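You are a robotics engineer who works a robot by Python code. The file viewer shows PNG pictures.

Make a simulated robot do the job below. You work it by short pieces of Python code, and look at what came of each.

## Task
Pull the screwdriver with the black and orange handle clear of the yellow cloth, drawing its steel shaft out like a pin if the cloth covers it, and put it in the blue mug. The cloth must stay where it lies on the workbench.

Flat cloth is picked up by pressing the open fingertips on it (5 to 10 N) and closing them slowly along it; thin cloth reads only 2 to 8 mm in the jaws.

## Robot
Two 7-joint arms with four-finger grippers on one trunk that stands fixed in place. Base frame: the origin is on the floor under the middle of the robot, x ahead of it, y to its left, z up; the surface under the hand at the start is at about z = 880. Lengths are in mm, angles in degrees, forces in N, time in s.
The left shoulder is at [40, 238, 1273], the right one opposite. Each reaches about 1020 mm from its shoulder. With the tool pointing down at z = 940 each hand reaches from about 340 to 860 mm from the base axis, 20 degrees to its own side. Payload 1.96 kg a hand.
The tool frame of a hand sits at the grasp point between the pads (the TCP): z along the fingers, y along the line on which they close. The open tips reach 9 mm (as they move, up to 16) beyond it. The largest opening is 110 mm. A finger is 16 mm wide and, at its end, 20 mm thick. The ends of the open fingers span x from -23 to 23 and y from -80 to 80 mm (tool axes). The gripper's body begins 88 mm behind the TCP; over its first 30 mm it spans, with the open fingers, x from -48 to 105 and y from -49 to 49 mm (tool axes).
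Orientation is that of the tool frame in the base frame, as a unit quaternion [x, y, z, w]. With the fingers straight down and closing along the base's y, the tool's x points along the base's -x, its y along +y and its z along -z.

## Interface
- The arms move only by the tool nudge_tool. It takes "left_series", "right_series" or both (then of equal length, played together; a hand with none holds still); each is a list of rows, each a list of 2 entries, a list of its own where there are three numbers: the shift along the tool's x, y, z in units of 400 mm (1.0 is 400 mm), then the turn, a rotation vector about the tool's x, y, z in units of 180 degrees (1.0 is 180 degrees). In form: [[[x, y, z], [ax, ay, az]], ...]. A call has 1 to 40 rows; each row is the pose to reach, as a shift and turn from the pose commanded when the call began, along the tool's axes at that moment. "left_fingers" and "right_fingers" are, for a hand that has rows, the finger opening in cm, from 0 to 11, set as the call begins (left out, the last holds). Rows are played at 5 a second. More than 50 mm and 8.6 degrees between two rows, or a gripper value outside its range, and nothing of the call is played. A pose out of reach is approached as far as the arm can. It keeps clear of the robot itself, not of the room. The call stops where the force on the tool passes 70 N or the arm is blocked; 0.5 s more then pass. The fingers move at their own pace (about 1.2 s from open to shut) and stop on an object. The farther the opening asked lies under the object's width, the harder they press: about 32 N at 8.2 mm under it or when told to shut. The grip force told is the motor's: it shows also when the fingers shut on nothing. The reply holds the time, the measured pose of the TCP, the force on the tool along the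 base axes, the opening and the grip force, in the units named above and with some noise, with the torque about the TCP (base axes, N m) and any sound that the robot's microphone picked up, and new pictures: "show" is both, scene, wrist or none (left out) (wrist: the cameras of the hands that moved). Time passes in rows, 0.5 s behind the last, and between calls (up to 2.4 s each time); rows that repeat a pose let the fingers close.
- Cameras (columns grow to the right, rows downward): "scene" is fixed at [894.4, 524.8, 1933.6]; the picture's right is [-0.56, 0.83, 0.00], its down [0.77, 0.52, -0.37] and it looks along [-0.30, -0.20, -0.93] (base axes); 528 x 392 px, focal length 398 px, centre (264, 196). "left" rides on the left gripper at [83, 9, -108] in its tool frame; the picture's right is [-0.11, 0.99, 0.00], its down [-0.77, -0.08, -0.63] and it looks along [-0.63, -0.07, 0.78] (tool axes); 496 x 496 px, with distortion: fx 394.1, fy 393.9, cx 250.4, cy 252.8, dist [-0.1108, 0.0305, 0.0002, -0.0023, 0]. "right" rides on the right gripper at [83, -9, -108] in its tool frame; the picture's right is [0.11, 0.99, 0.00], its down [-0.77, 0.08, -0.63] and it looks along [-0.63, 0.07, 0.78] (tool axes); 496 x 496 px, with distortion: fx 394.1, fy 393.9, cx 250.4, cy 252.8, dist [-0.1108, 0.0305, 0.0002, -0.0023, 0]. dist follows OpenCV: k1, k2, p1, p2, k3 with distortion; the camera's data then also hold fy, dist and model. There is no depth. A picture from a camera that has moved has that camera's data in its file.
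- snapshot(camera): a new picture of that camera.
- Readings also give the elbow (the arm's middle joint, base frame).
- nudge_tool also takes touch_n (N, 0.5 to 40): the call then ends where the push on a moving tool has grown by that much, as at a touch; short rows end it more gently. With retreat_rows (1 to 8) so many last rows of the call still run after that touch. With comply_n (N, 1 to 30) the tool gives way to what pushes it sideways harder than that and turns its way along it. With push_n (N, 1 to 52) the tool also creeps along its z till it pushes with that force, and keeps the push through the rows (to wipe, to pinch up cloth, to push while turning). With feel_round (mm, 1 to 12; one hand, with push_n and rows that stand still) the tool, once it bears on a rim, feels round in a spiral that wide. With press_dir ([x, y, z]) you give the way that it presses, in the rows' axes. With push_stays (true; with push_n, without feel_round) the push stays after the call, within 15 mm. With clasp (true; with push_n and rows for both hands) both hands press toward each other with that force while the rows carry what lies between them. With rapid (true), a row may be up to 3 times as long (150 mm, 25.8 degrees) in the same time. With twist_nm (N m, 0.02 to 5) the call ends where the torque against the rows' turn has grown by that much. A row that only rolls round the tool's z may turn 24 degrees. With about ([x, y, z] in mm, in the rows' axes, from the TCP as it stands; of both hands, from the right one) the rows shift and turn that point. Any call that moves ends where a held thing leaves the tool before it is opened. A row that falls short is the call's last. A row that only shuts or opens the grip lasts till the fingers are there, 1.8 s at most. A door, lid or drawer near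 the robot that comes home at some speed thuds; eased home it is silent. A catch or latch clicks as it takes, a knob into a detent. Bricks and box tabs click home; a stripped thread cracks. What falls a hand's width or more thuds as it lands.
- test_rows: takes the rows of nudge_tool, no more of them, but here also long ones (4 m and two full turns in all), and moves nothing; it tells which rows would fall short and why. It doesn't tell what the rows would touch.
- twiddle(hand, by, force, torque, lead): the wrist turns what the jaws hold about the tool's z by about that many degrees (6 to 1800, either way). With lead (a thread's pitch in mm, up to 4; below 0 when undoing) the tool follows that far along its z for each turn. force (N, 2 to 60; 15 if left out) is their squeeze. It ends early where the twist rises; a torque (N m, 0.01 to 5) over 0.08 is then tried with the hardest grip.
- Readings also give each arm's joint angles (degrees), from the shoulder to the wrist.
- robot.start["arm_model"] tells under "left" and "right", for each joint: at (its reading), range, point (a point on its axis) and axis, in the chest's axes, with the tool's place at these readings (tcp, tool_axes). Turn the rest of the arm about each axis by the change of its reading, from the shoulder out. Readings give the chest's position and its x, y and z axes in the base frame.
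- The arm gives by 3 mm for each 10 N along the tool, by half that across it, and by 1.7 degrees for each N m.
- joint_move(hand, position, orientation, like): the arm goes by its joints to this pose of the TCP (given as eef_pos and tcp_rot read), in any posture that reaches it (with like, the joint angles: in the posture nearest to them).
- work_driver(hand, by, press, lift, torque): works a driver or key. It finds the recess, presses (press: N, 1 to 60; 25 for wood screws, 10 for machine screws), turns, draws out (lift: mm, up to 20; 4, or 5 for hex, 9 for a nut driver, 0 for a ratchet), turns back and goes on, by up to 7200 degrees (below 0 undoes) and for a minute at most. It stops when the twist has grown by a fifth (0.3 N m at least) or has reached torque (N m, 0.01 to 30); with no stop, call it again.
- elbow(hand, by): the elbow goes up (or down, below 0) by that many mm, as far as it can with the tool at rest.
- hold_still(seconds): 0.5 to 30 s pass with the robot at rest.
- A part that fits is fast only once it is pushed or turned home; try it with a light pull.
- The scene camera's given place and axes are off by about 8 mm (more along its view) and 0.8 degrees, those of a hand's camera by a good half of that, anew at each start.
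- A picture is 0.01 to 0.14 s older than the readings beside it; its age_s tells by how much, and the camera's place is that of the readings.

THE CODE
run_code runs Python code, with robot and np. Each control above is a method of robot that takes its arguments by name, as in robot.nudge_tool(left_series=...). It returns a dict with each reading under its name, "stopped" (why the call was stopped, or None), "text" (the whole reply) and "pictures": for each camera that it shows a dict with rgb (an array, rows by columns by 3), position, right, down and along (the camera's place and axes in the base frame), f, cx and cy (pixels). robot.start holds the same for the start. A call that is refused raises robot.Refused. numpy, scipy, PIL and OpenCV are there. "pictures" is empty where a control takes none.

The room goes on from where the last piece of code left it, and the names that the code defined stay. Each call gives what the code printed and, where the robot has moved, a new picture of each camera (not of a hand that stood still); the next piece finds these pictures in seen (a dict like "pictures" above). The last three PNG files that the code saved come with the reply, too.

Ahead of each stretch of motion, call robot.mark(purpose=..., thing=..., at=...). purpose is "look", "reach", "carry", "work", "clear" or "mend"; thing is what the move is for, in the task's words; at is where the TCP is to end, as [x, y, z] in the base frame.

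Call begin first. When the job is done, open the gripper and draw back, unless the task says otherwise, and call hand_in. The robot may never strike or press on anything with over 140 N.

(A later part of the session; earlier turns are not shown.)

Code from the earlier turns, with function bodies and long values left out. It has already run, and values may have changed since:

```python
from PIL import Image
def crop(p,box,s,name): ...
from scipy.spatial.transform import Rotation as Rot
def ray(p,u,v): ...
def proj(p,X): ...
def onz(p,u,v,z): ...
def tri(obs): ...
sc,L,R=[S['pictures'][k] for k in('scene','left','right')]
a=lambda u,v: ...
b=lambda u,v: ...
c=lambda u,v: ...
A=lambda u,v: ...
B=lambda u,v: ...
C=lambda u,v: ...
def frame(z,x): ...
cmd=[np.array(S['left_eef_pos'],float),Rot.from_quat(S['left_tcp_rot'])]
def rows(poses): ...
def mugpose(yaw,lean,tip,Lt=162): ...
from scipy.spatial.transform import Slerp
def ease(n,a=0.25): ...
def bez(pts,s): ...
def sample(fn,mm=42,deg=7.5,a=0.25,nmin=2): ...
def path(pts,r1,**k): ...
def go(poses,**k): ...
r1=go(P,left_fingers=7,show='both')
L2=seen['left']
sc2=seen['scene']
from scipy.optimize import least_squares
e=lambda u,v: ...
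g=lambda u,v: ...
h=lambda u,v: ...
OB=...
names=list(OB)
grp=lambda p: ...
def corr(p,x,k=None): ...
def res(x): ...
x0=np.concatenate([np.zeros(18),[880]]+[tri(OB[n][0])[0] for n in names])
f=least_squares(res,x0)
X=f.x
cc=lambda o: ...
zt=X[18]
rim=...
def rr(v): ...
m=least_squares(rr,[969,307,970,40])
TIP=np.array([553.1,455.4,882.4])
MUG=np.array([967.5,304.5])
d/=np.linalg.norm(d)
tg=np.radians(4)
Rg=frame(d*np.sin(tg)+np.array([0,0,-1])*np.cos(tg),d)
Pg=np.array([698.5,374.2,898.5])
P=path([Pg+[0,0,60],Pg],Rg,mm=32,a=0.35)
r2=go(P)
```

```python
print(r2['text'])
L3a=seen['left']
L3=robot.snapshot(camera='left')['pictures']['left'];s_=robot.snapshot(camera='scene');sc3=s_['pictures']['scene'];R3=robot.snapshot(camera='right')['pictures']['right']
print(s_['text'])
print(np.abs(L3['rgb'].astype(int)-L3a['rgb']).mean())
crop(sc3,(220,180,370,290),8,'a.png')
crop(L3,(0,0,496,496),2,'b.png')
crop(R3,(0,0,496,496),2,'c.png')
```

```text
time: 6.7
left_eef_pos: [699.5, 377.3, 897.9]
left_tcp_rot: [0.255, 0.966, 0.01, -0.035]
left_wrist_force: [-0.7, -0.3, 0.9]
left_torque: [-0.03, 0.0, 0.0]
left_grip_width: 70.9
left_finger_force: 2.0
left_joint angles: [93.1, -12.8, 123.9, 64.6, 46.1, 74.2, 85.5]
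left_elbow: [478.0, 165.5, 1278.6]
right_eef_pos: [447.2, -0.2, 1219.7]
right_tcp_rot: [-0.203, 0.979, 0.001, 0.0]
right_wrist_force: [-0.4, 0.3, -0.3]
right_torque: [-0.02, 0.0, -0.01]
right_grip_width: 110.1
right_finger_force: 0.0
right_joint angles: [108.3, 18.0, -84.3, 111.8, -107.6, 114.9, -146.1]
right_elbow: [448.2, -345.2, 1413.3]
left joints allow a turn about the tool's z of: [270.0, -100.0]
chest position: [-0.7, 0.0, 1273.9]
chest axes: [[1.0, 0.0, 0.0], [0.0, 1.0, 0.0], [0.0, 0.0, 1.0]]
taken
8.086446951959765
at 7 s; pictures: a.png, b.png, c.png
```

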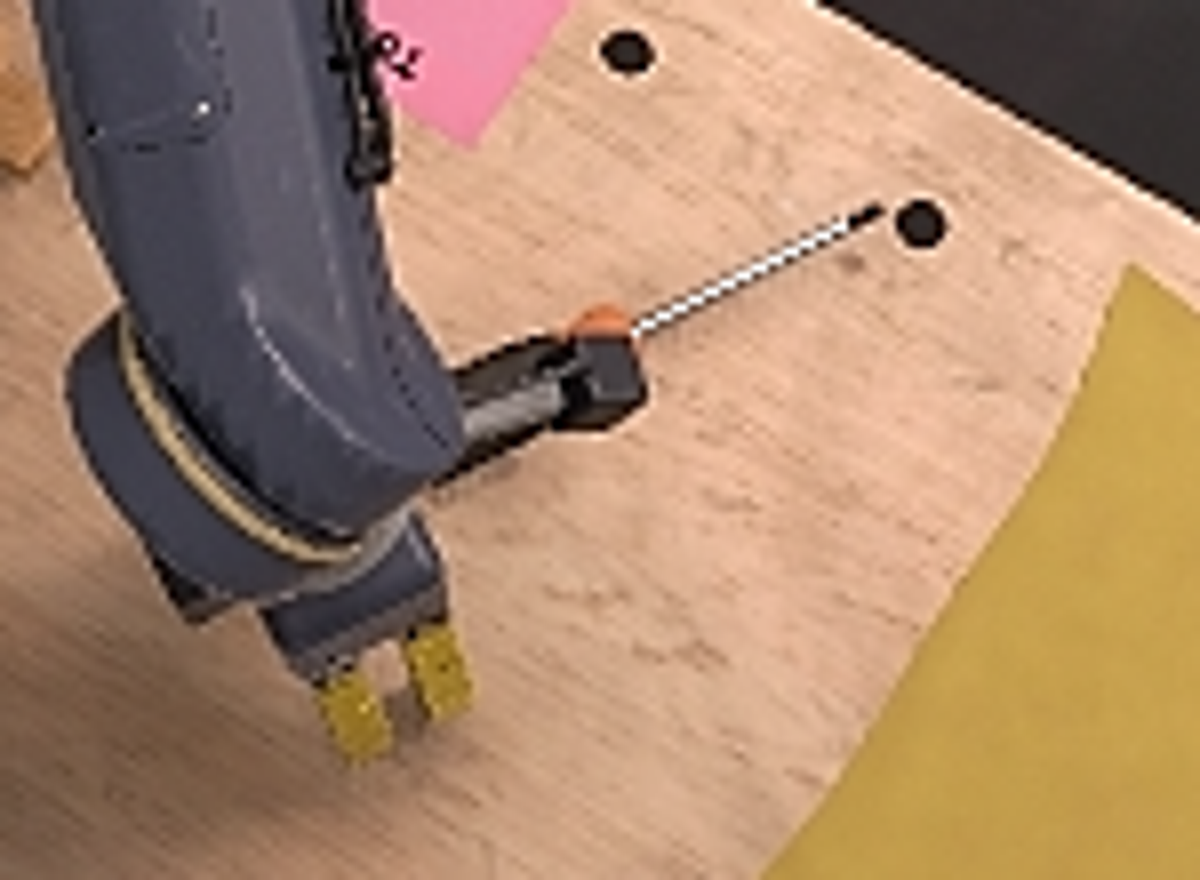

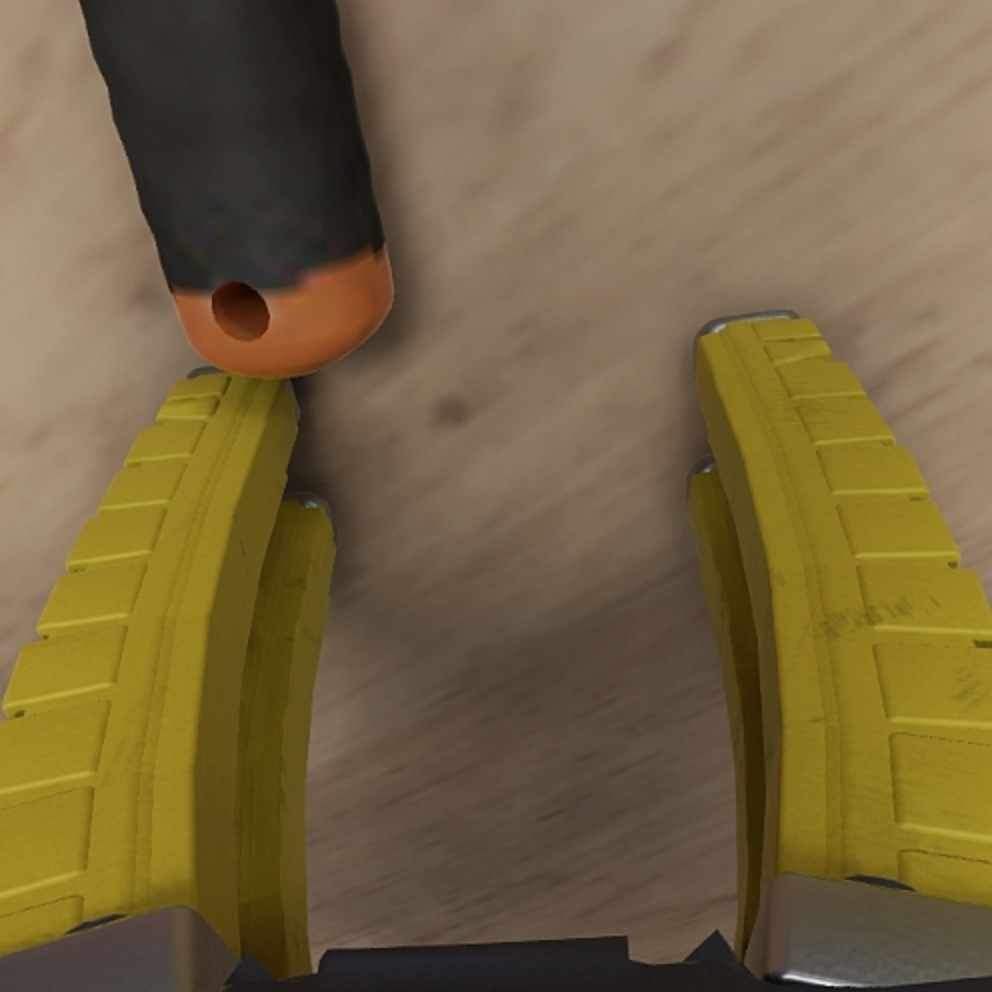

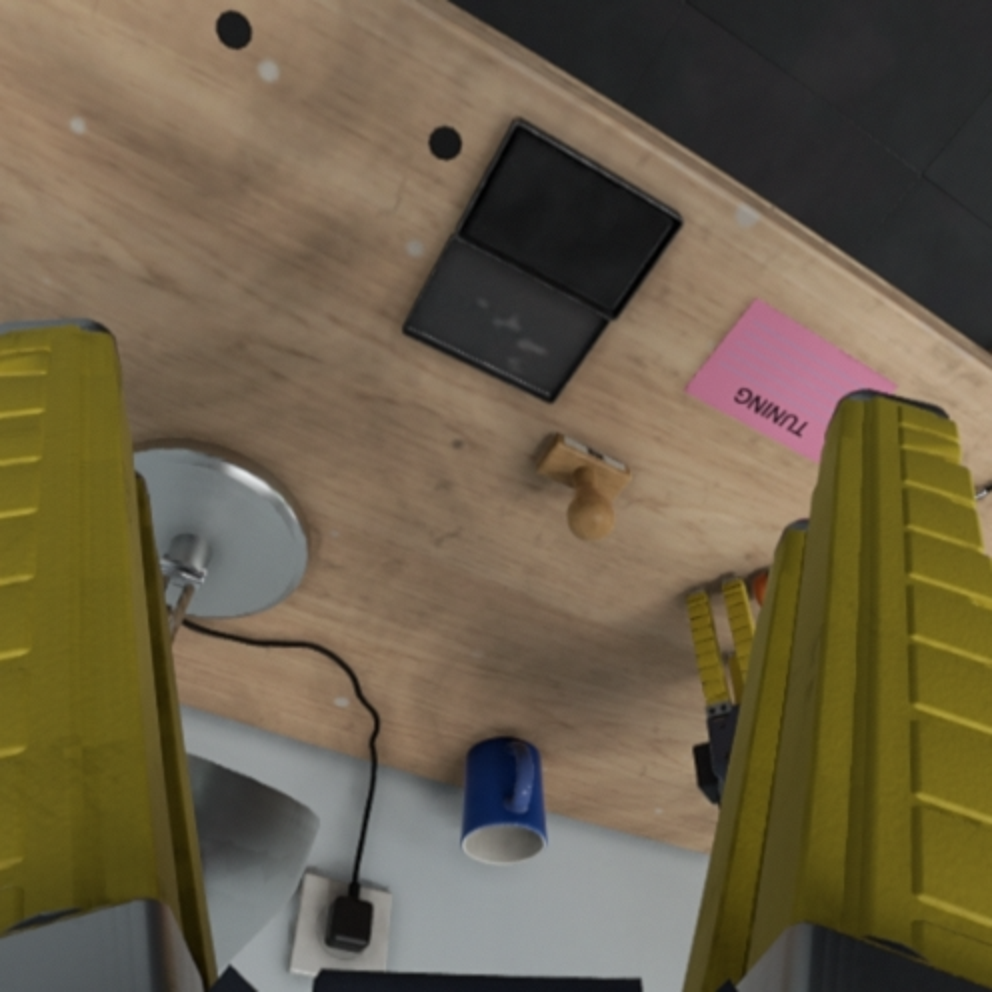

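```python
cs=corr(sc3,X,0);cl=corr(L3,X,1)
tip=onz(cs,220+884/8,180+207/8,882.4);neck=onz(cs,220+634/8,180+332/8,887.6)
hole=onz(cl,120,155.5,908.7)
print(tip,neck,hole,tip-TIP,hole-[717.7,360.4,908.7])
pm,rm=np.array(r2['left_eef_pos']),Rot.from_quat(r2['left_tcp_rot'])
mids=[]
for l,r_ in (((172,290),(386,245)),((122,140),(356,90)),((92,50),(338,5))):
    p,q=onz(cl,l[0]/2,l[1]/2,894),onz(cl,r_[0]/2,r_[1]/2,894);mids.append((p+q)/2);print(((p+q)/2).round(1),np.linalg.norm(p-q).round(1),rm.inv().apply((p+q)/2-pm).round(1))
print('hole tool',rm.inv().apply(hole-pm),'tip tool',rm.inv().apply(tip-pm))
print('finger inner corners', [rm.inv().apply(onz(cl,u/2,v/2,884)-pm).round(1) for u,v in ((290,385),(697,335))])
```

```text
[479.64881886 458.15835515 882.4       ] [568.26563913 410.41547172 887.6       ] [646.08555767 367.20671157 908.7       ] [-7.34511811e+01  2.75835515e+00 -1.13686838e-13] [-71.61444233   6.80671157   0.        ]
[645.9 369.7 894. ] 36.3 [ 42.5 -33.1   7. ]
[625.7 381.  894. ] 36.2 [ 65.5 -33.2   8.6]
[615.5 386.5 894. ] 35.9 [ 77.2 -33.4   9.5]
hole tool [ 42.15134658 -35.12767787  -7.80559736] tip tool [229.37752205 -38.22083445  32.21778449]
finger inner corners [array([ 16.8, -39.7,  15.1]), array([18.8, 35.7, 15.4])]
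at 7 s; pictures: none, as the robot has not moved
```

```python
cmd[:]=[pm.copy(),rm]
dx=rm.apply([1,0,0]);dx[2]=0;dx/=np.linalg.norm(dx);dy=np.cross([0,0,-1],dx);up=np.array([0,0,1.])
W=lambda x,y,z:pm+dx*x+dy*y+up*z
Pg=W(66,-33.4,1)
P=path([W(-6,-15,8),W(-12,-36,12),W(15,-34,10),Pg],rm,mm=20,a=0.3)
print([rm.inv().apply(p-pm).round().tolist() for p,_ in P])
robot.mark(purpose='mend',thing='screwdriver with the black and orange handle',at=Pg.round().tolist())
r3=go(P)
```

```text
[[-1.0, -4.0, -2.0], [-4.0, -17.0, -7.0], [9.0, -31.0, -8.0], [28.0, -33.0, -5.0], [47.0, -34.0, -1.0], [61.0, -33.0, 3.0], [66.0, -33.0, 4.0]]
stopped None
time: 8.4
left_eef_pos: [624.3, 379.1, 900.2]
left_tcp_rot: [0.256, 0.966, 0.01, -0.034]
left_wrist_force: [-0.4, -1.3, -0.6]
left_torque: [-0.02, 0.0, 0.02]
left_grip_width: 70.9
left_finger_force: 2.6
left_joint angles: [97.9, -17.1, 127.5, 84.4, 54.2, 66.0, 74.3]
left_elbow: [469.1, 132.4, 1313.6]
left joints allow a turn about the tool's z of: [260.0, 0.0]
cmd [625.6 380.8 898.9] [ 0.255  0.966  0.01  -0.035]
at 8 s; pictures: scene, left
```

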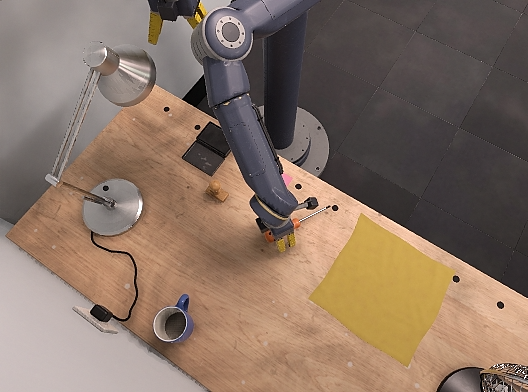

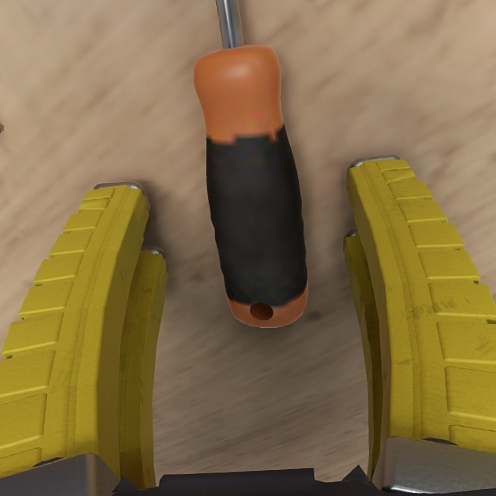

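```python
L4=seen['left']
robot.mark(purpose='reach',thing='screwdriver with the black and orange handle',at=Pg.round().tolist())
r4=go([(cmd[0],cmd[1])],left_fingers=0)
```

```text
stopped None
time: 9.6
left_eef_pos: [625.2, 377.9, 901.0]
left_tcp_rot: [0.256, 0.966, 0.011, -0.035]
left_wrist_force: [2.1, 0.3, 1.7]
left_mean force: [0.39, 0.14, 0.38]
left_torque: [0.04, -0.02, -0.04]
left_grip_width: 29.2
left_finger_force: 33.9
left_joint angles: [97.9, -17.1, 127.3, 84.3, 54.0, 66.1, 74.3]
left_elbow: [469.1, 132.4, 1313.6]
left joints allow a turn about the tool's z of: [260.0, 0.0]
cmd [625.6 380.8 898.9] [ 0.255  0.966  0.01  -0.035]
at 10 s; pictures: scene, left
```

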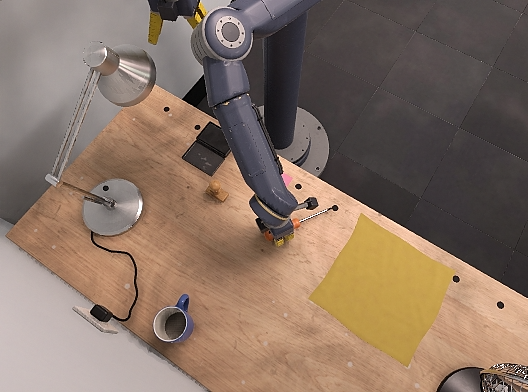

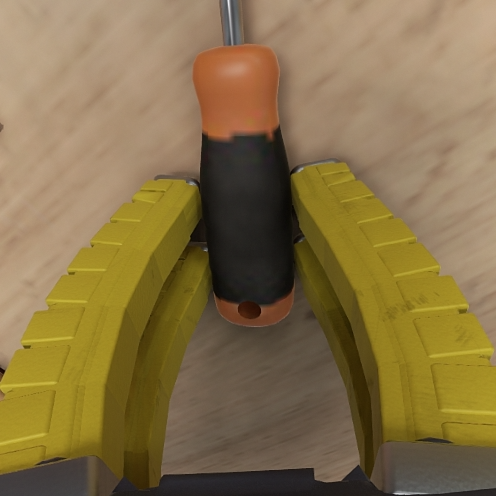

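```python
L5=seen['left'];sc5=seen['scene']
crop(sc5,(220,180,370,290),8,'a.png')
pm,rm=np.array(r4['left_eef_pos']),Rot.from_quat(r4['left_tcp_rot'])
cl=corr(L5,X,1);cs=corr(sc5,X,0)
T=lambda p:rm.inv().apply(p-pm)
print('neck',T(onz(cl,233.5,45,890)),'shaft',T(onz(cl,231,1,889)),'hole',T(onz(cl,250,310,910)),'tip',T(onz(cs,331,206.8,883)))
tip_t=T(onz(cs,331,206.8,883));ax_t=tip_t-np.array([0,0,6.]);ax_t/=np.linalg.norm(ax_t);print(ax_t)
def mugrot(yaw,lean):
    y=np.radians(yaw);f=np.array([np.cos(y),np.sin(y),0])
    zt_=np.array([0,0,1.])-ax_t*ax_t[2]
    return Rot.from_rotvec(f*np.radians(lean))*frame(f,[0,0,-1])*frame(zt_,ax_t).inv()
for yaw in (0,-5,-10):
    Rm=mugrot(yaw,-22)
    Ph=np.array([*MUG,1003])-Rm.apply(tip_t);Pe=np.array([MUG[0],MUG[1]-24,880])-Rm.apply(tip_t)
    sl=Slerp([0,1],Rot.concatenate([cmd[1],Rm]));p0=cmd[0].copy()
    sm=lambda s:(lambda t:t*t*(3-2*t))(np.clip(s,0,1))
    P=sample(lambda s:(bez([p0,p0+[0,0,150],Ph+[-130,10,25],Ph],s),sl(sm(s))),mm=38,deg=7.5,a=0.2)
    print(yaw,len(P),Ph.round(),Pe.round(),robot.test_rows(left_series=rows(P+[(Pe,Rm),(Pe+[-120,10,30],Rm)]))['text'])
for p,r in P:print(p.round(),(p+r.apply(tip_t)).round())
```

```text
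neck [64.00776336  3.13562611 15.7413401 ] shaft [75.70922973  3.90575018 17.60604891] hole [-22.50385368  -1.33667763 -10.68159706] tip [164.11080958   0.7142115   30.10440587]
[0.98937558 0.00430577 0.14531834]
0 19 [ 962.  367. 1158.] [ 962.  343. 1035.] every row is in reach
-5 19 [ 967.  367. 1158.] [ 967.  343. 1035.] every row is in reach
-10 19 [ 973.  367. 1158.] [ 973.  343. 1035.] every row is in reach
[626. 381. 904.] [482. 463. 886.]
[627. 381. 918.] [483. 463. 899.]
[631. 381. 941.] [487. 461. 917.]
[643. 380. 973.] [498. 455. 936.]
[ 660.  380. 1004.] [517. 446. 949.]
[ 679.  380. 1029.] [539. 436. 956.]
[ 698.  379. 1050.] [565. 424. 960.]
[ 718.  379. 1069.] [592. 412. 963.]
[ 738.  378. 1085.] [623. 399. 966.]
[ 760.  377. 1100.] [657. 386. 970.]
[ 783.  377. 1114.] [693. 373. 974.]
[ 807.  376. 1127.] [732. 359. 979.]
[ 833.  375. 1138.] [774. 346. 985.]
[ 862.  373. 1149.] [821. 333. 992.]
[ 897.  372. 1157.] [ 872.  320. 1000.]
[ 930.  370. 1160.] [ 918.  311. 1005.]
[ 954.  368. 1160.] [ 947.  307. 1005.]
[ 968.  367. 1158.] [ 963.  305. 1004.]
[ 973.  367. 1158.] [ 968.  305. 1003.]
at 10 s; pictures: scene, a.png
```

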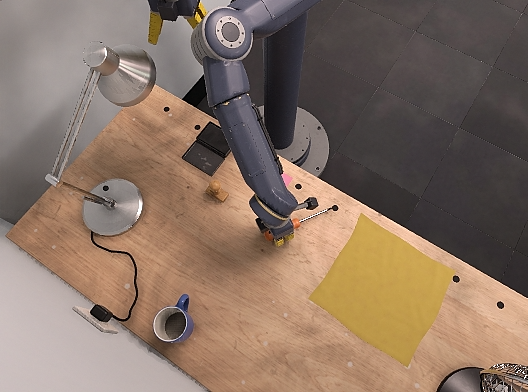

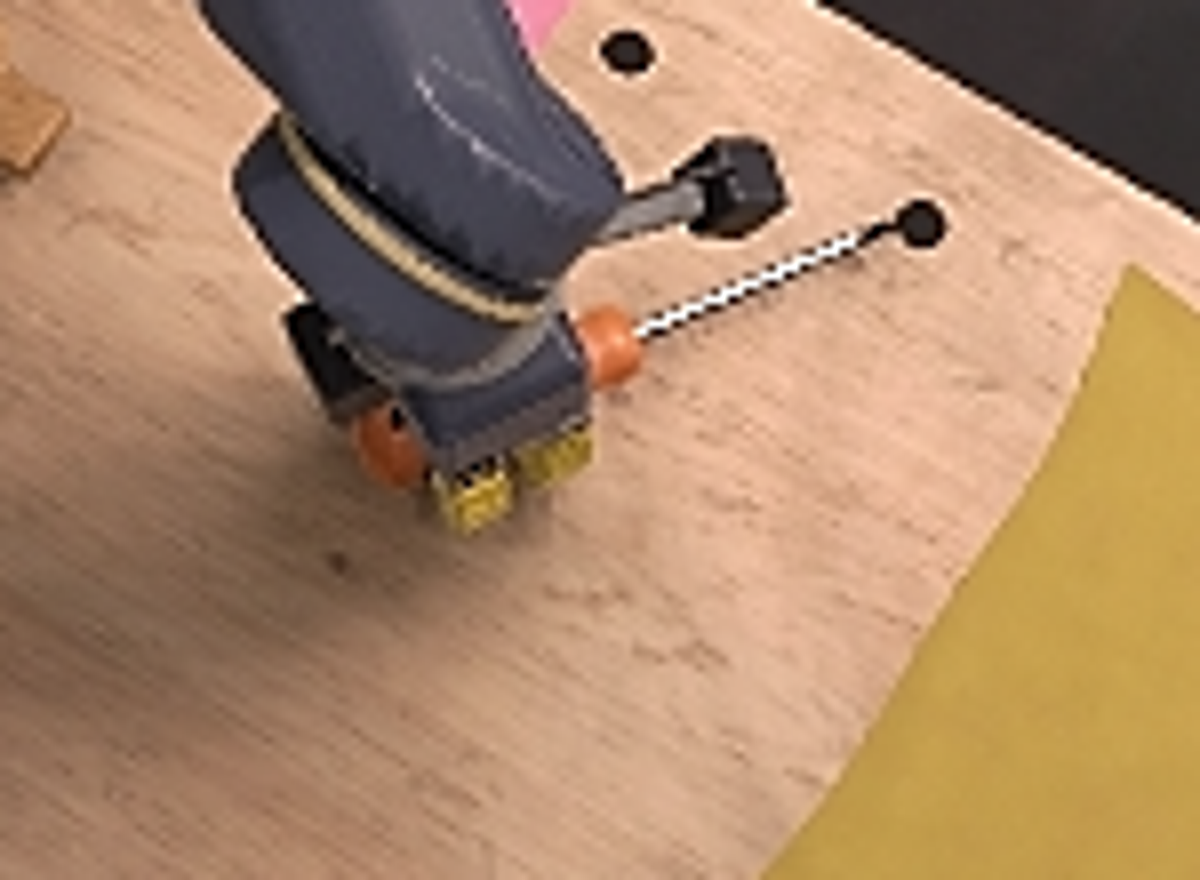

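```python
tip_t=T(onz(cs,331.7,207.8,883));ax_t=tip_t-np.array([0,0,6.]);ax_t/=np.linalg.norm(ax_t);print(tip_t)
Rm=mugrot(-5,-22);Ph=np.array([*MUG,1005])-Rm.apply(tip_t)
sl=Slerp([0,1],Rot.concatenate([cmd[1],Rm]));p0=cmd[0].copy()
P=sample(lambda s:(bez([p0,p0+[0,0,150],Ph+[-130,10,25],Ph],s),sl(sm(s))),mm=38,deg=7.5,a=0.2)
robot.mark(purpose='carry',thing='screwdriver with the black and orange handle, to the blue mug',at=Ph.round().tolist())
r5=go(P)
R6=robot.snapshot(camera='right')['pictures']['right'];sc6=robot.snapshot(camera='scene')['pictures']['scene']
crop(R6,(196,340,356,496),6,'a.png');crop(sc6,(130,270,250,380),8,'b.png')
```

```text
[164.36266867   4.15161236  30.13438804]
stopped None
time: 14.0
left_eef_pos: [965.7, 365.6, 1162.5]
left_tcp_rot: [-0.102, 0.745, -0.181, 0.634]
left_wrist_force: [-0.2, 0.9, -1.0]
left_torque: [0.05, -0.02, -0.01]
left_grip_width: 28.3
left_finger_force: 33.3
left_joint angles: [99.3, -6.2, 129.6, 56.7, 145.8, 57.4, 71.4]
left_elbow: [483.9, 213.0, 1322.8]
left joints allow a turn about the tool's z of: [270.0, -110.0]
cmd [ 967.   367.4 1159.9] [-0.102  0.746 -0.18   0.633]
at 14 s; pictures: scene, left, a.png, b.png
```

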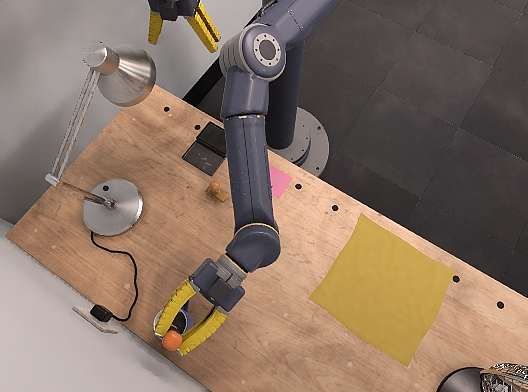

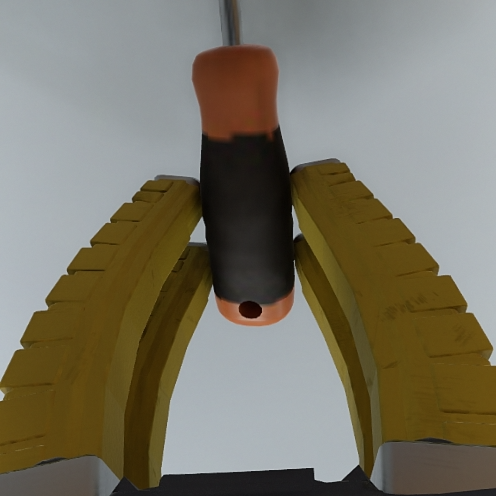

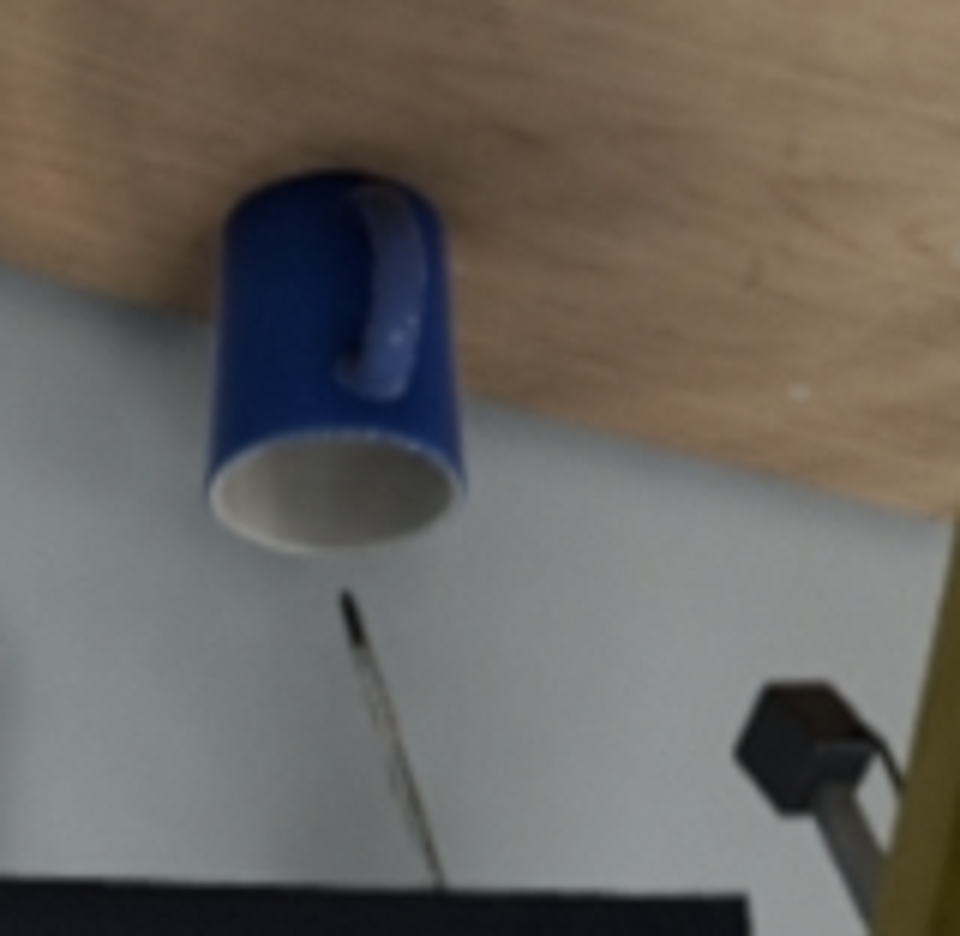

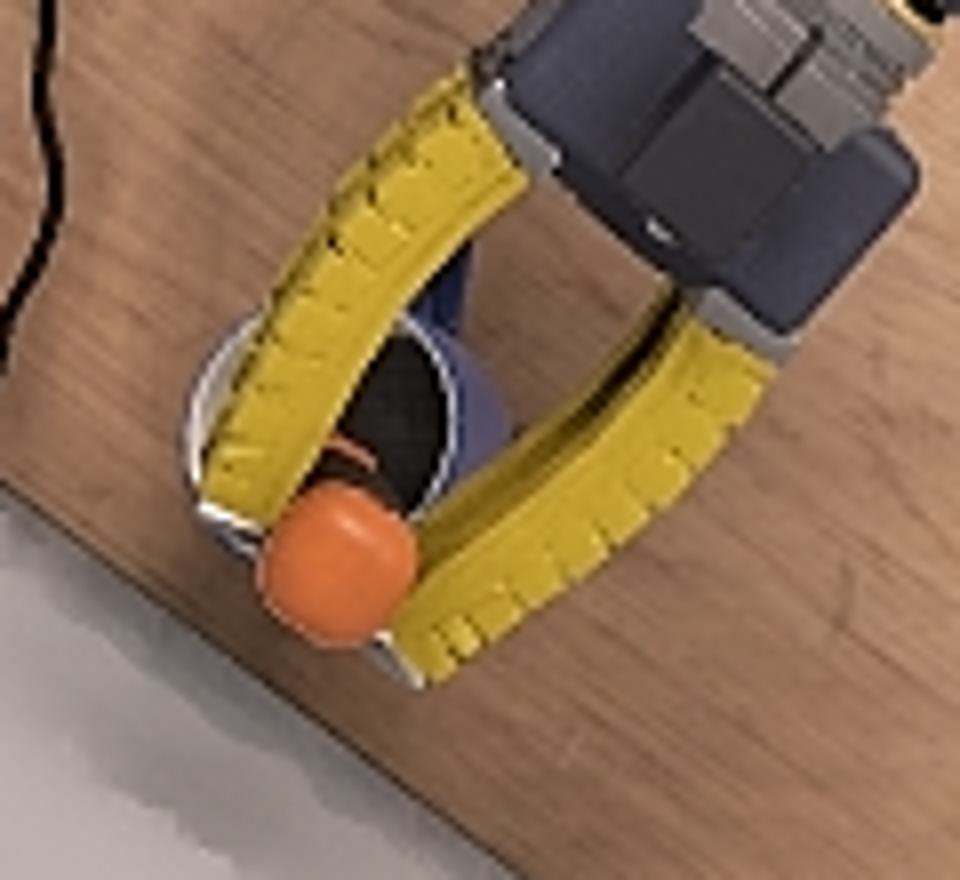

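```python
pm,rm=np.array(r5['left_eef_pos']),Rot.from_quat(r5['left_tcp_rot'])
cr=corr(R6,X,2);cs=corr(sc6,X,0)
tp=pm+rm.apply(tip_t);axw=rm.apply(ax_t);print(tp)
print('right tip',(proj(cr,tp)-[196,340])*6,'seen 345,592', (proj(cr,tp-70*axw)-[196,340])*6,'rim',(proj(cr,[*MUG,972.5])-[196,340])*6)
print('scene tip, neck, butt',(proj(cs,[tp,tp-axw*105,tp-axw*200,[*MUG,972.5]])-[130,270])*8)
print(onz(cr,196+345/6,340+592/6,tp[2]))
```

```text
[ 966.76765796  302.47115896 1007.72915773]
right tip [[331.11139512 602.86909214]] seen 345,592 [[410.07166594 847.04936368]] rim [[335.00507069 494.11153919]]
scene tip, neck, butt [[289.95185851 417.69529814]
 [313.16928201 493.42052083]
 [339.95887558 580.79662173]
 [323.03854983 432.88977264]]
[ 958.77601034  302.54237636 1007.72915773]
at 14 s; pictures: none, as the robot has not moved
```

```python
Pa=cmd[0]+[4,-24,-106]
robot.mark(purpose='carry',thing='screwdriver with the black and orange handle, into the blue mug',at=(Pa+[0,0,-15]).round().tolist())
r6=go(path([Pa],Rm,mm=20,a=0.3))
if r6['stopped'] is None and np.linalg.norm(r6['left_wrist_force'])<3:
    r7=go([(Pa+[0,0,-2.5*i],Rm) for i in range(1,10)],touch_n=2)
R7=robot.snapshot(camera='right')['pictures']['right'];sc7=robot.snapshot(camera='scene')['pictures']['scene']
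crop(R7,(196,340,356,496),6,'a.png');crop(sc7,(130,270,250,380),8,'b.png')
```

```text
stopped None
time: 16.0
left_eef_pos: [971.0, 343.1, 1054.8]
left_tcp_rot: [-0.103, 0.745, -0.181, 0.634]
left_wrist_force: [0.5, 0.3, -1.6]
left_torque: [0.06, -0.01, -0.01]
left_grip_width: 28.3
left_finger_force: 33.3
left_joint angles: [88.9, -5.3, 130.9, 48.4, 156.4, 54.4, 64.3]
left_elbow: [483.4, 225.6, 1243.4]
left joints allow a turn about the tool's z of: [240.0, -110.0]
cmd [ 971.   343.4 1053.9] [-0.102  0.746 -0.18   0.633]
stopped stopped in row 8 (left hand): the force on the tool changed by as much as was asked; the commanded pose now lies on the row's line, as far along as the tool got
time: 18.0
left_eef_pos: [971.0, 343.8, 1042.0]
left_tcp_rot: [-0.103, 0.744, -0.182, 0.634]
left_wrist_force: [0.5, -0.1, 1.0]
left_torque: [-0.03, -0.03, 0.01]
left_grip_width: 28.3
left_finger_force: 33.5
left_joint angles: [87.6, -4.9, 131.1, 47.0, 157.5, 54.1, 63.6]
left_elbow: [481.6, 225.5, 1233.6]
left joints allow a turn about the tool's z of: [240.0, -110.0]
stopped in row 8 (left hand): the force on the tool changed by as much as was asked; the commanded pose now lies on the row's line, as far along as the tool got
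cmd [ 971.   343.8 1042. ] [-0.103  0.744 -0.182  0.634]
at 18 s; pictures: scene, left, a.png, b.png
```

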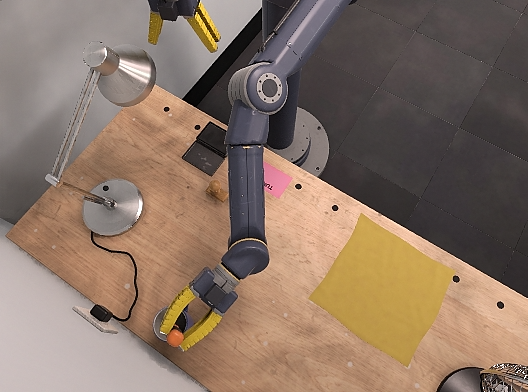

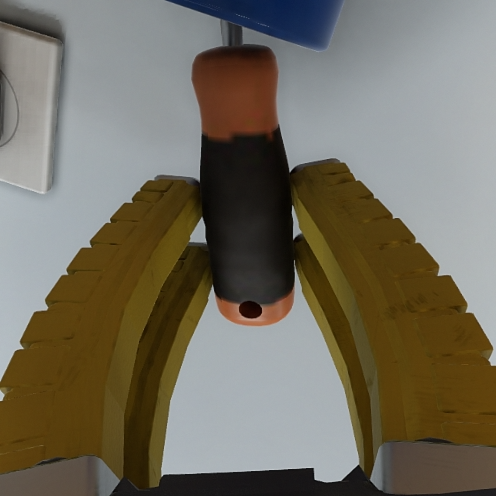

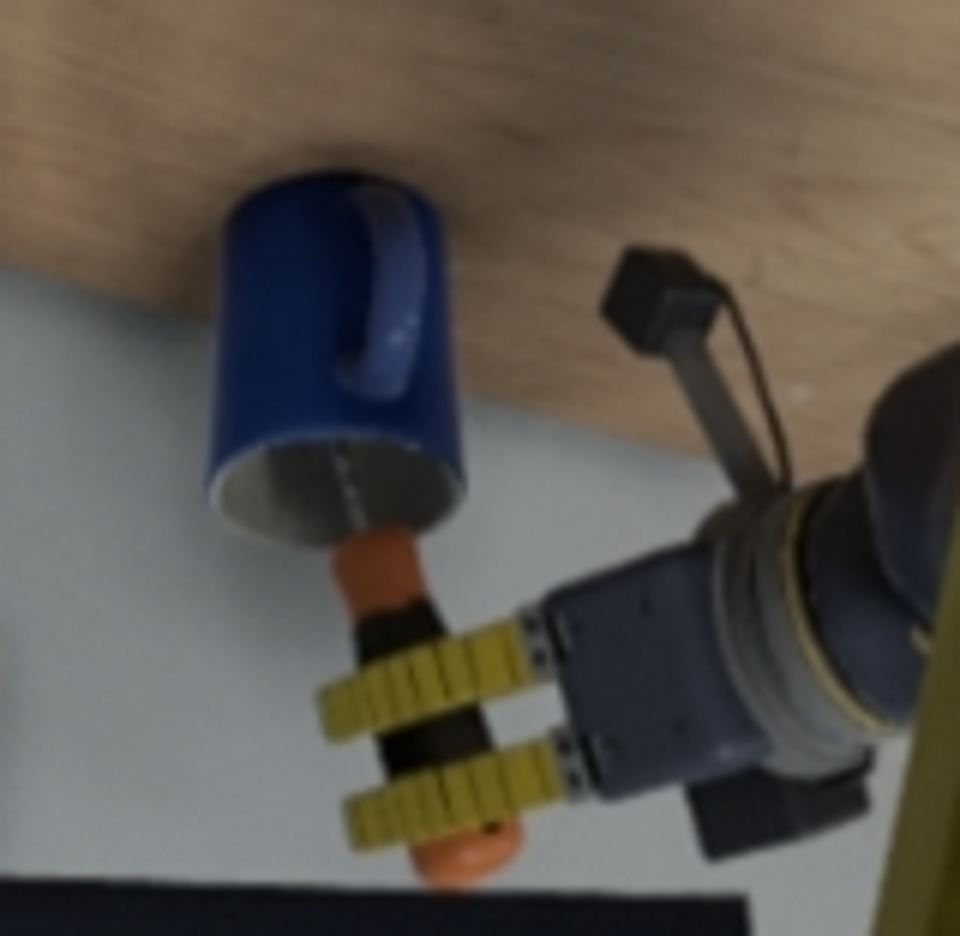

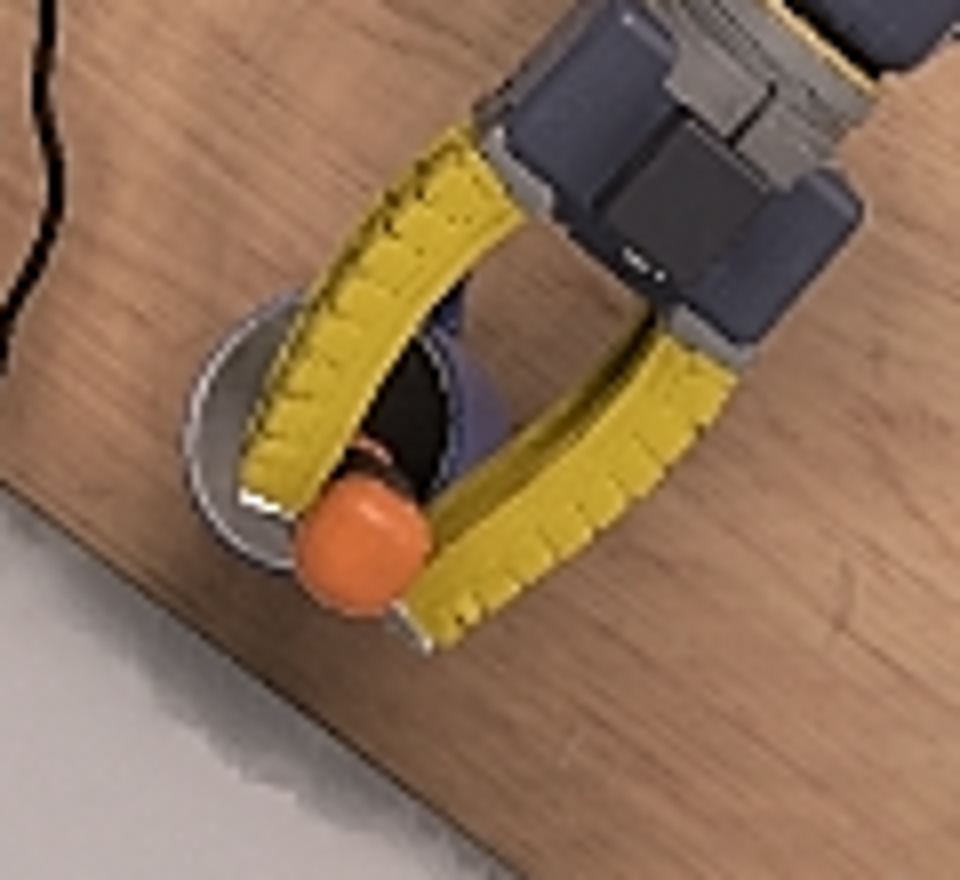

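```python
robot.mark(purpose='clear',thing='screwdriver in the blue mug',at=cmd[0].round().tolist())
r8=go([(cmd[0],cmd[1])],left_fingers=9.5)
R8=robot.snapshot(camera='right')['pictures']['right'];sc8=robot.snapshot(camera='scene')['pictures']['scene']
crop(R8,(196,340,356,496),6,'a.png');crop(sc8,(130,270,250,380),8,'b.png')
```

```text
stopped None
time: 19.2
left_eef_pos: [972.5, 342.2, 1042.2]
left_tcp_rot: [-0.103, 0.746, -0.179, 0.633]
left_wrist_force: [-0.3, 0.1, 0.3]
left_mean force: [-0.01, 0.26, -0.01]
left_torque: [-0.01, 0.01, 0.02]
left_grip_width: 95.7
left_finger_force: 1.0
left_joint angles: [87.7, -5.0, 131.0, 47.0, 157.3, 53.7, 63.8]
left_elbow: [481.6, 225.5, 1233.6]
left joints allow a turn about the tool's z of: [240.0, -110.0]
cmd [ 971.   343.8 1042. ] [-0.103  0.744 -0.182  0.634]
at 19 s; pictures: scene, left, a.png, b.png
```

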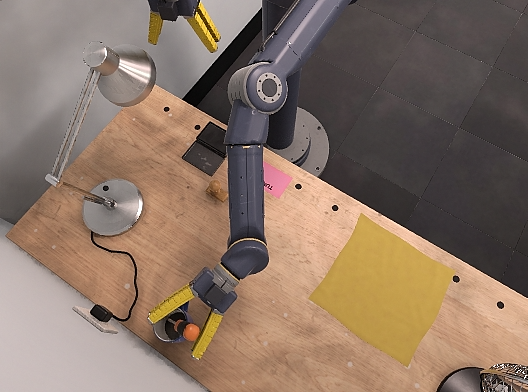

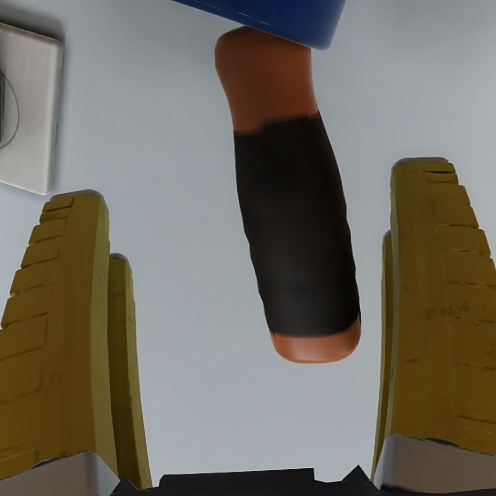

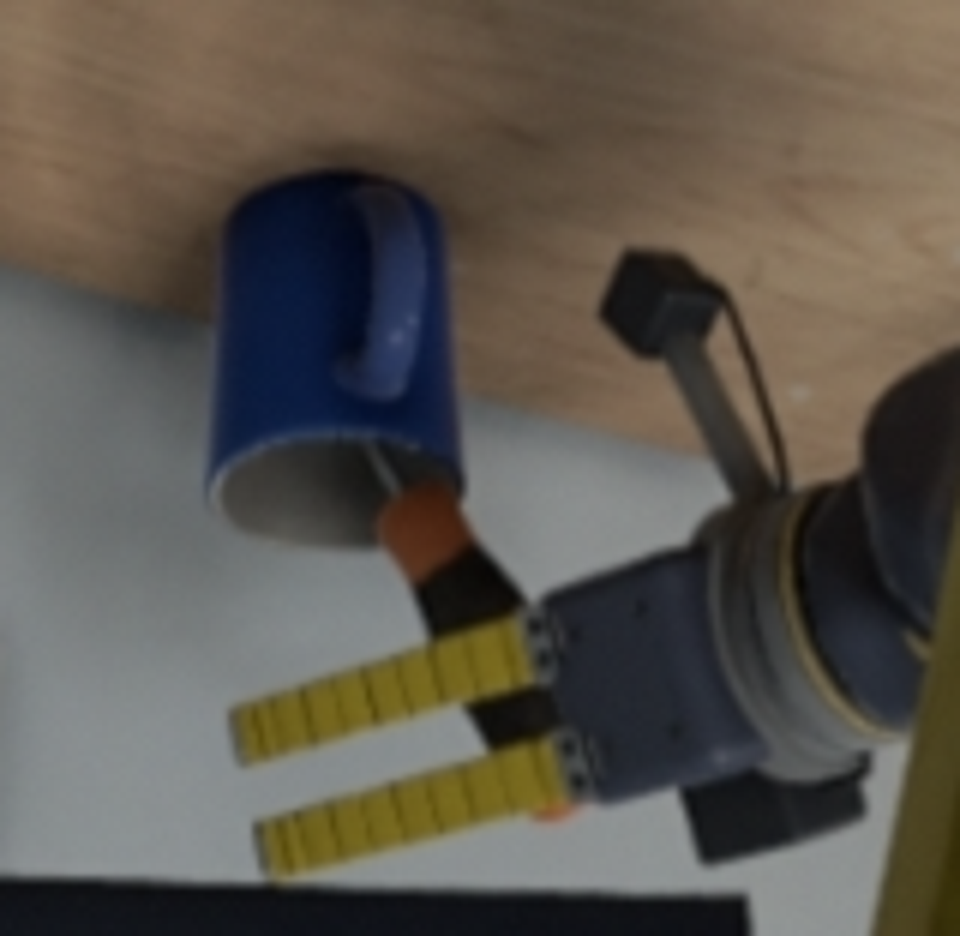

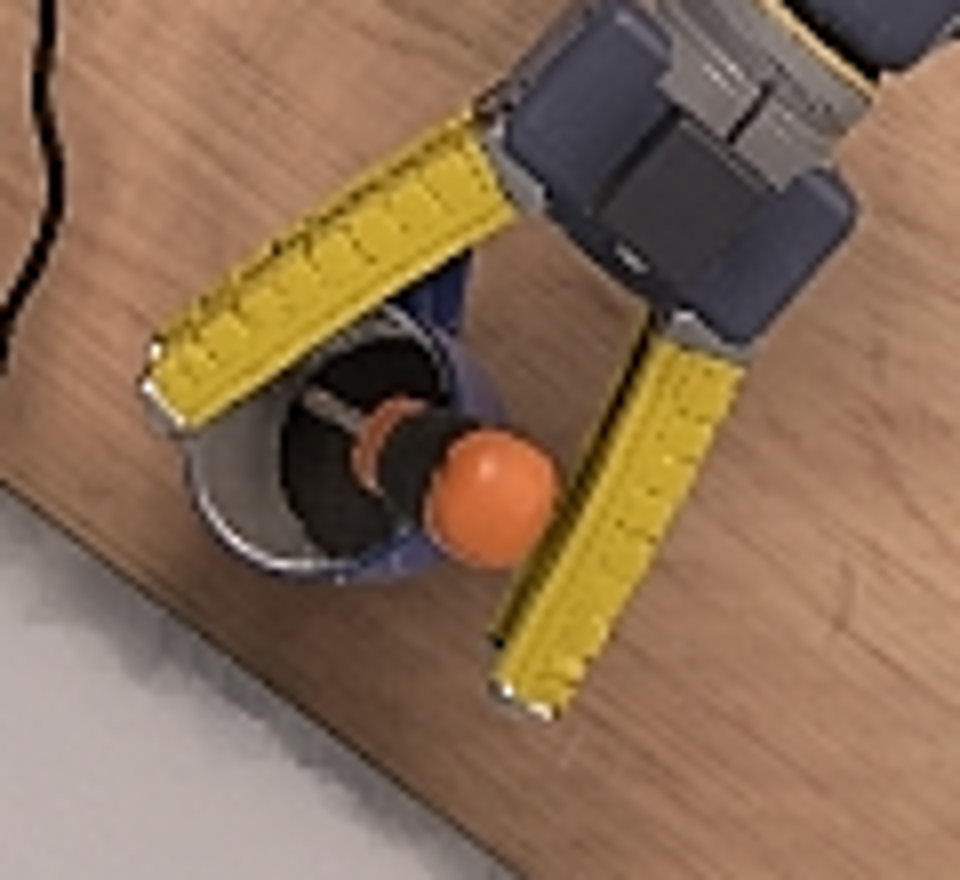

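```python
p0,rr_=cmd[0].copy(),cmd[1]
Pz=p0+rr_.apply([0,15,-150])+[0,0,60]
P=path([p0+rr_.apply([-5,14,-60]),Pz],rr_,mm=32,a=0.3)
print(robot.test_rows(left_series=rows(P))['text'])
robot.mark(purpose='clear',thing='screwdriver in the blue mug',at=Pz.round().tolist())
r9=go(P)
R9=robot.snapshot(camera='right')['pictures']['right'];sc9=robot.snapshot(camera='scene')['pictures']['scene']
crop(R9,(0,0,496,496),2,'a.png');crop(sc9,(130,270,250,380),8,'b.png')
Image.fromarray(((sc9['rgb'].astype(int)+sc['rgb'])//2).astype('uint8')).resize((1056,784),Image.BICUBIC).save('c.png')
```

```text
every row is in reach
stopped None
time: 21.3
left_eef_pos: [825.3, 377.2, 1117.5]
left_tcp_rot: [-0.103, 0.746, -0.181, 0.632]
left_wrist_force: [0.3, -0.4, -0.2]
left_torque: [0.0, -0.04, -0.02]
left_grip_width: 95.7
left_finger_force: 0.3
left_joint angles: [98.2, -16.6, 122.8, 91.4, 144.0, 90.8, 57.3]
left_elbow: [470.4, 140.3, 1315.7]
left joints allow a turn about the tool's z of: [10.0, -130.0]
cmd [ 824.9  378.5 1115.3] [-0.103  0.744 -0.182  0.634]
at 21 s; pictures: scene, left, a.png, b.png, c.png
```

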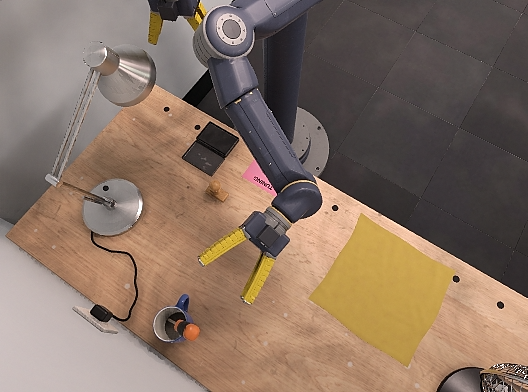

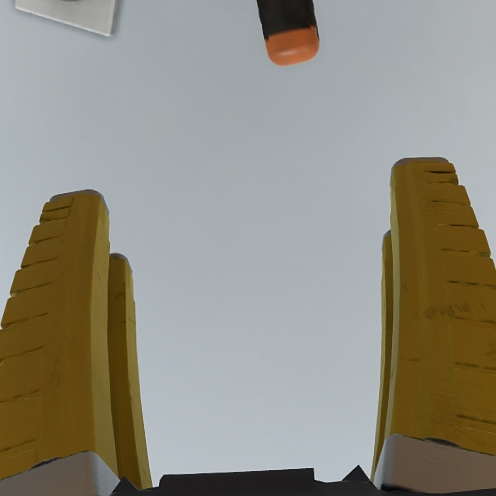

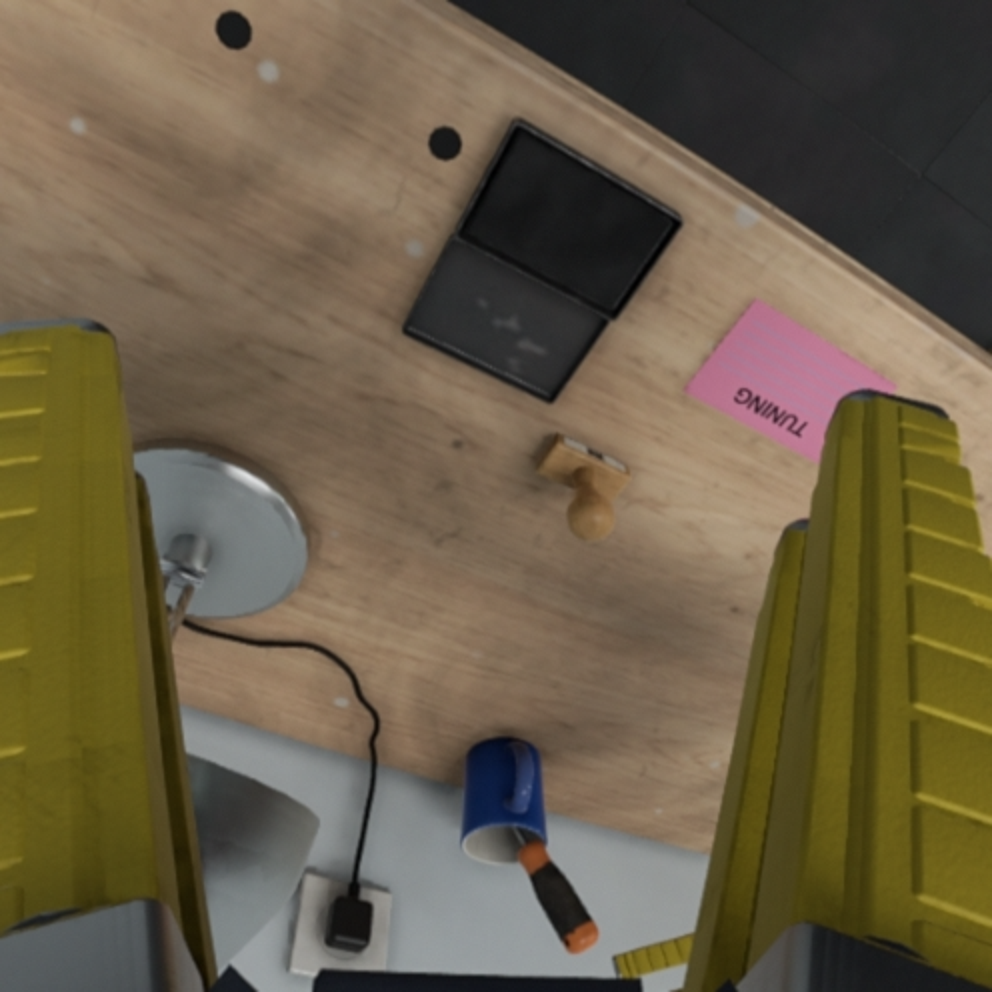

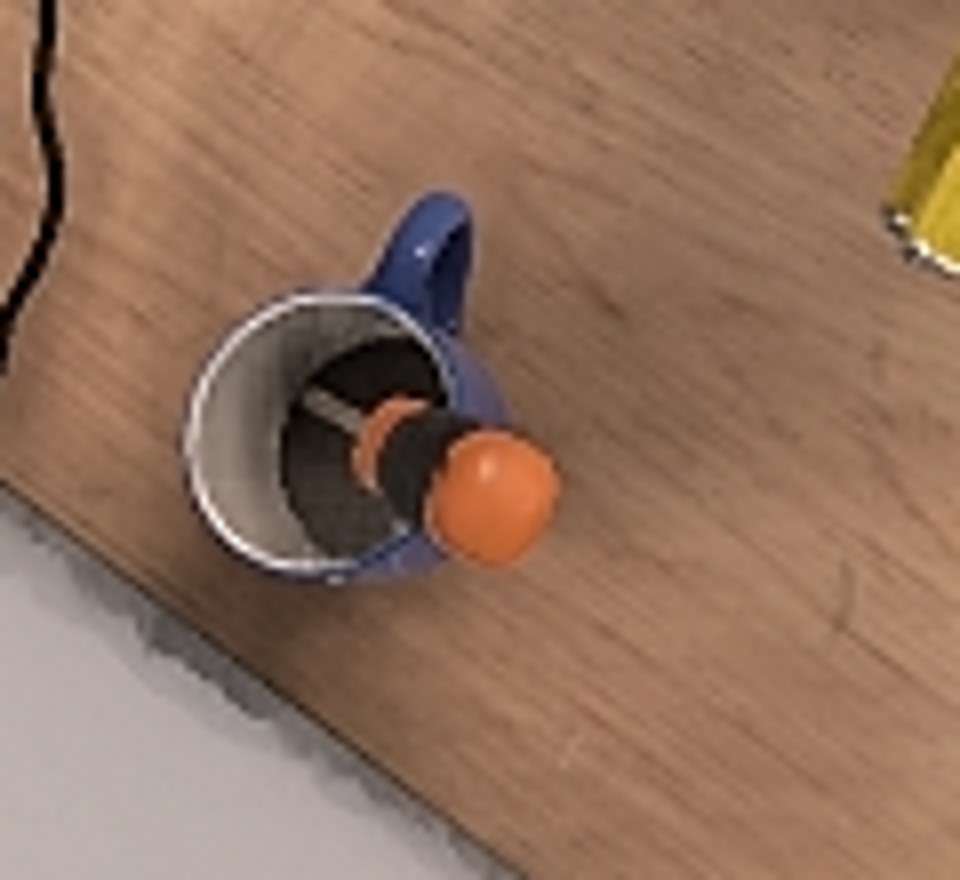

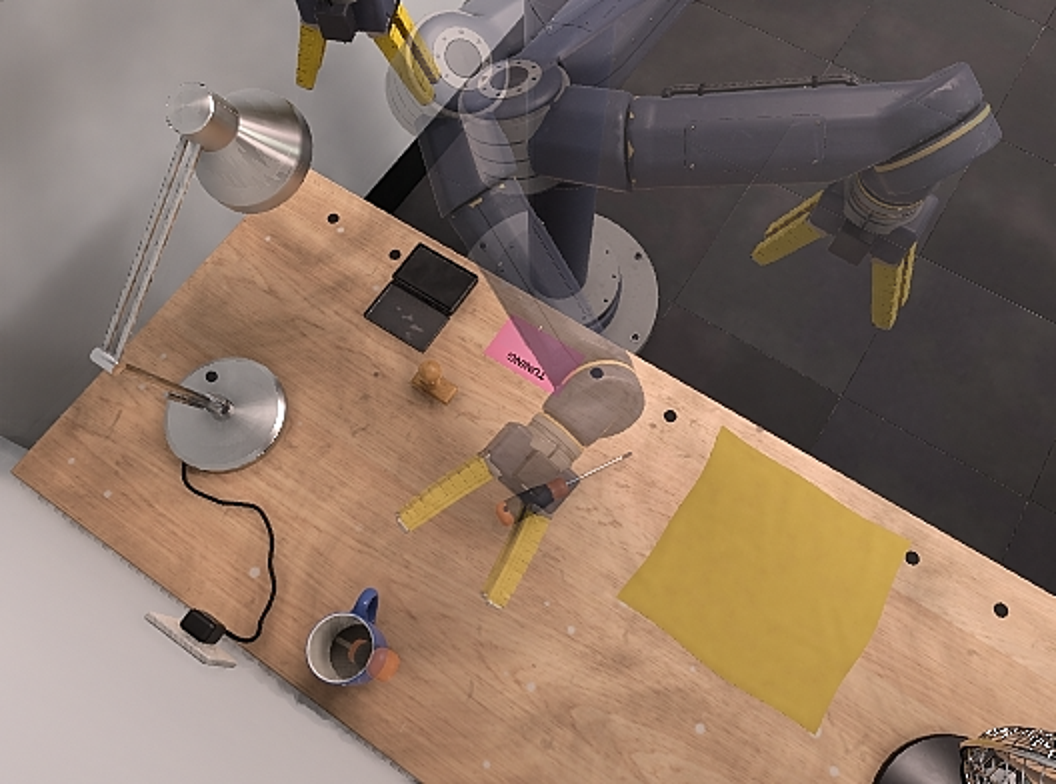

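Request:
hand_in()

```text
Handed in.
```

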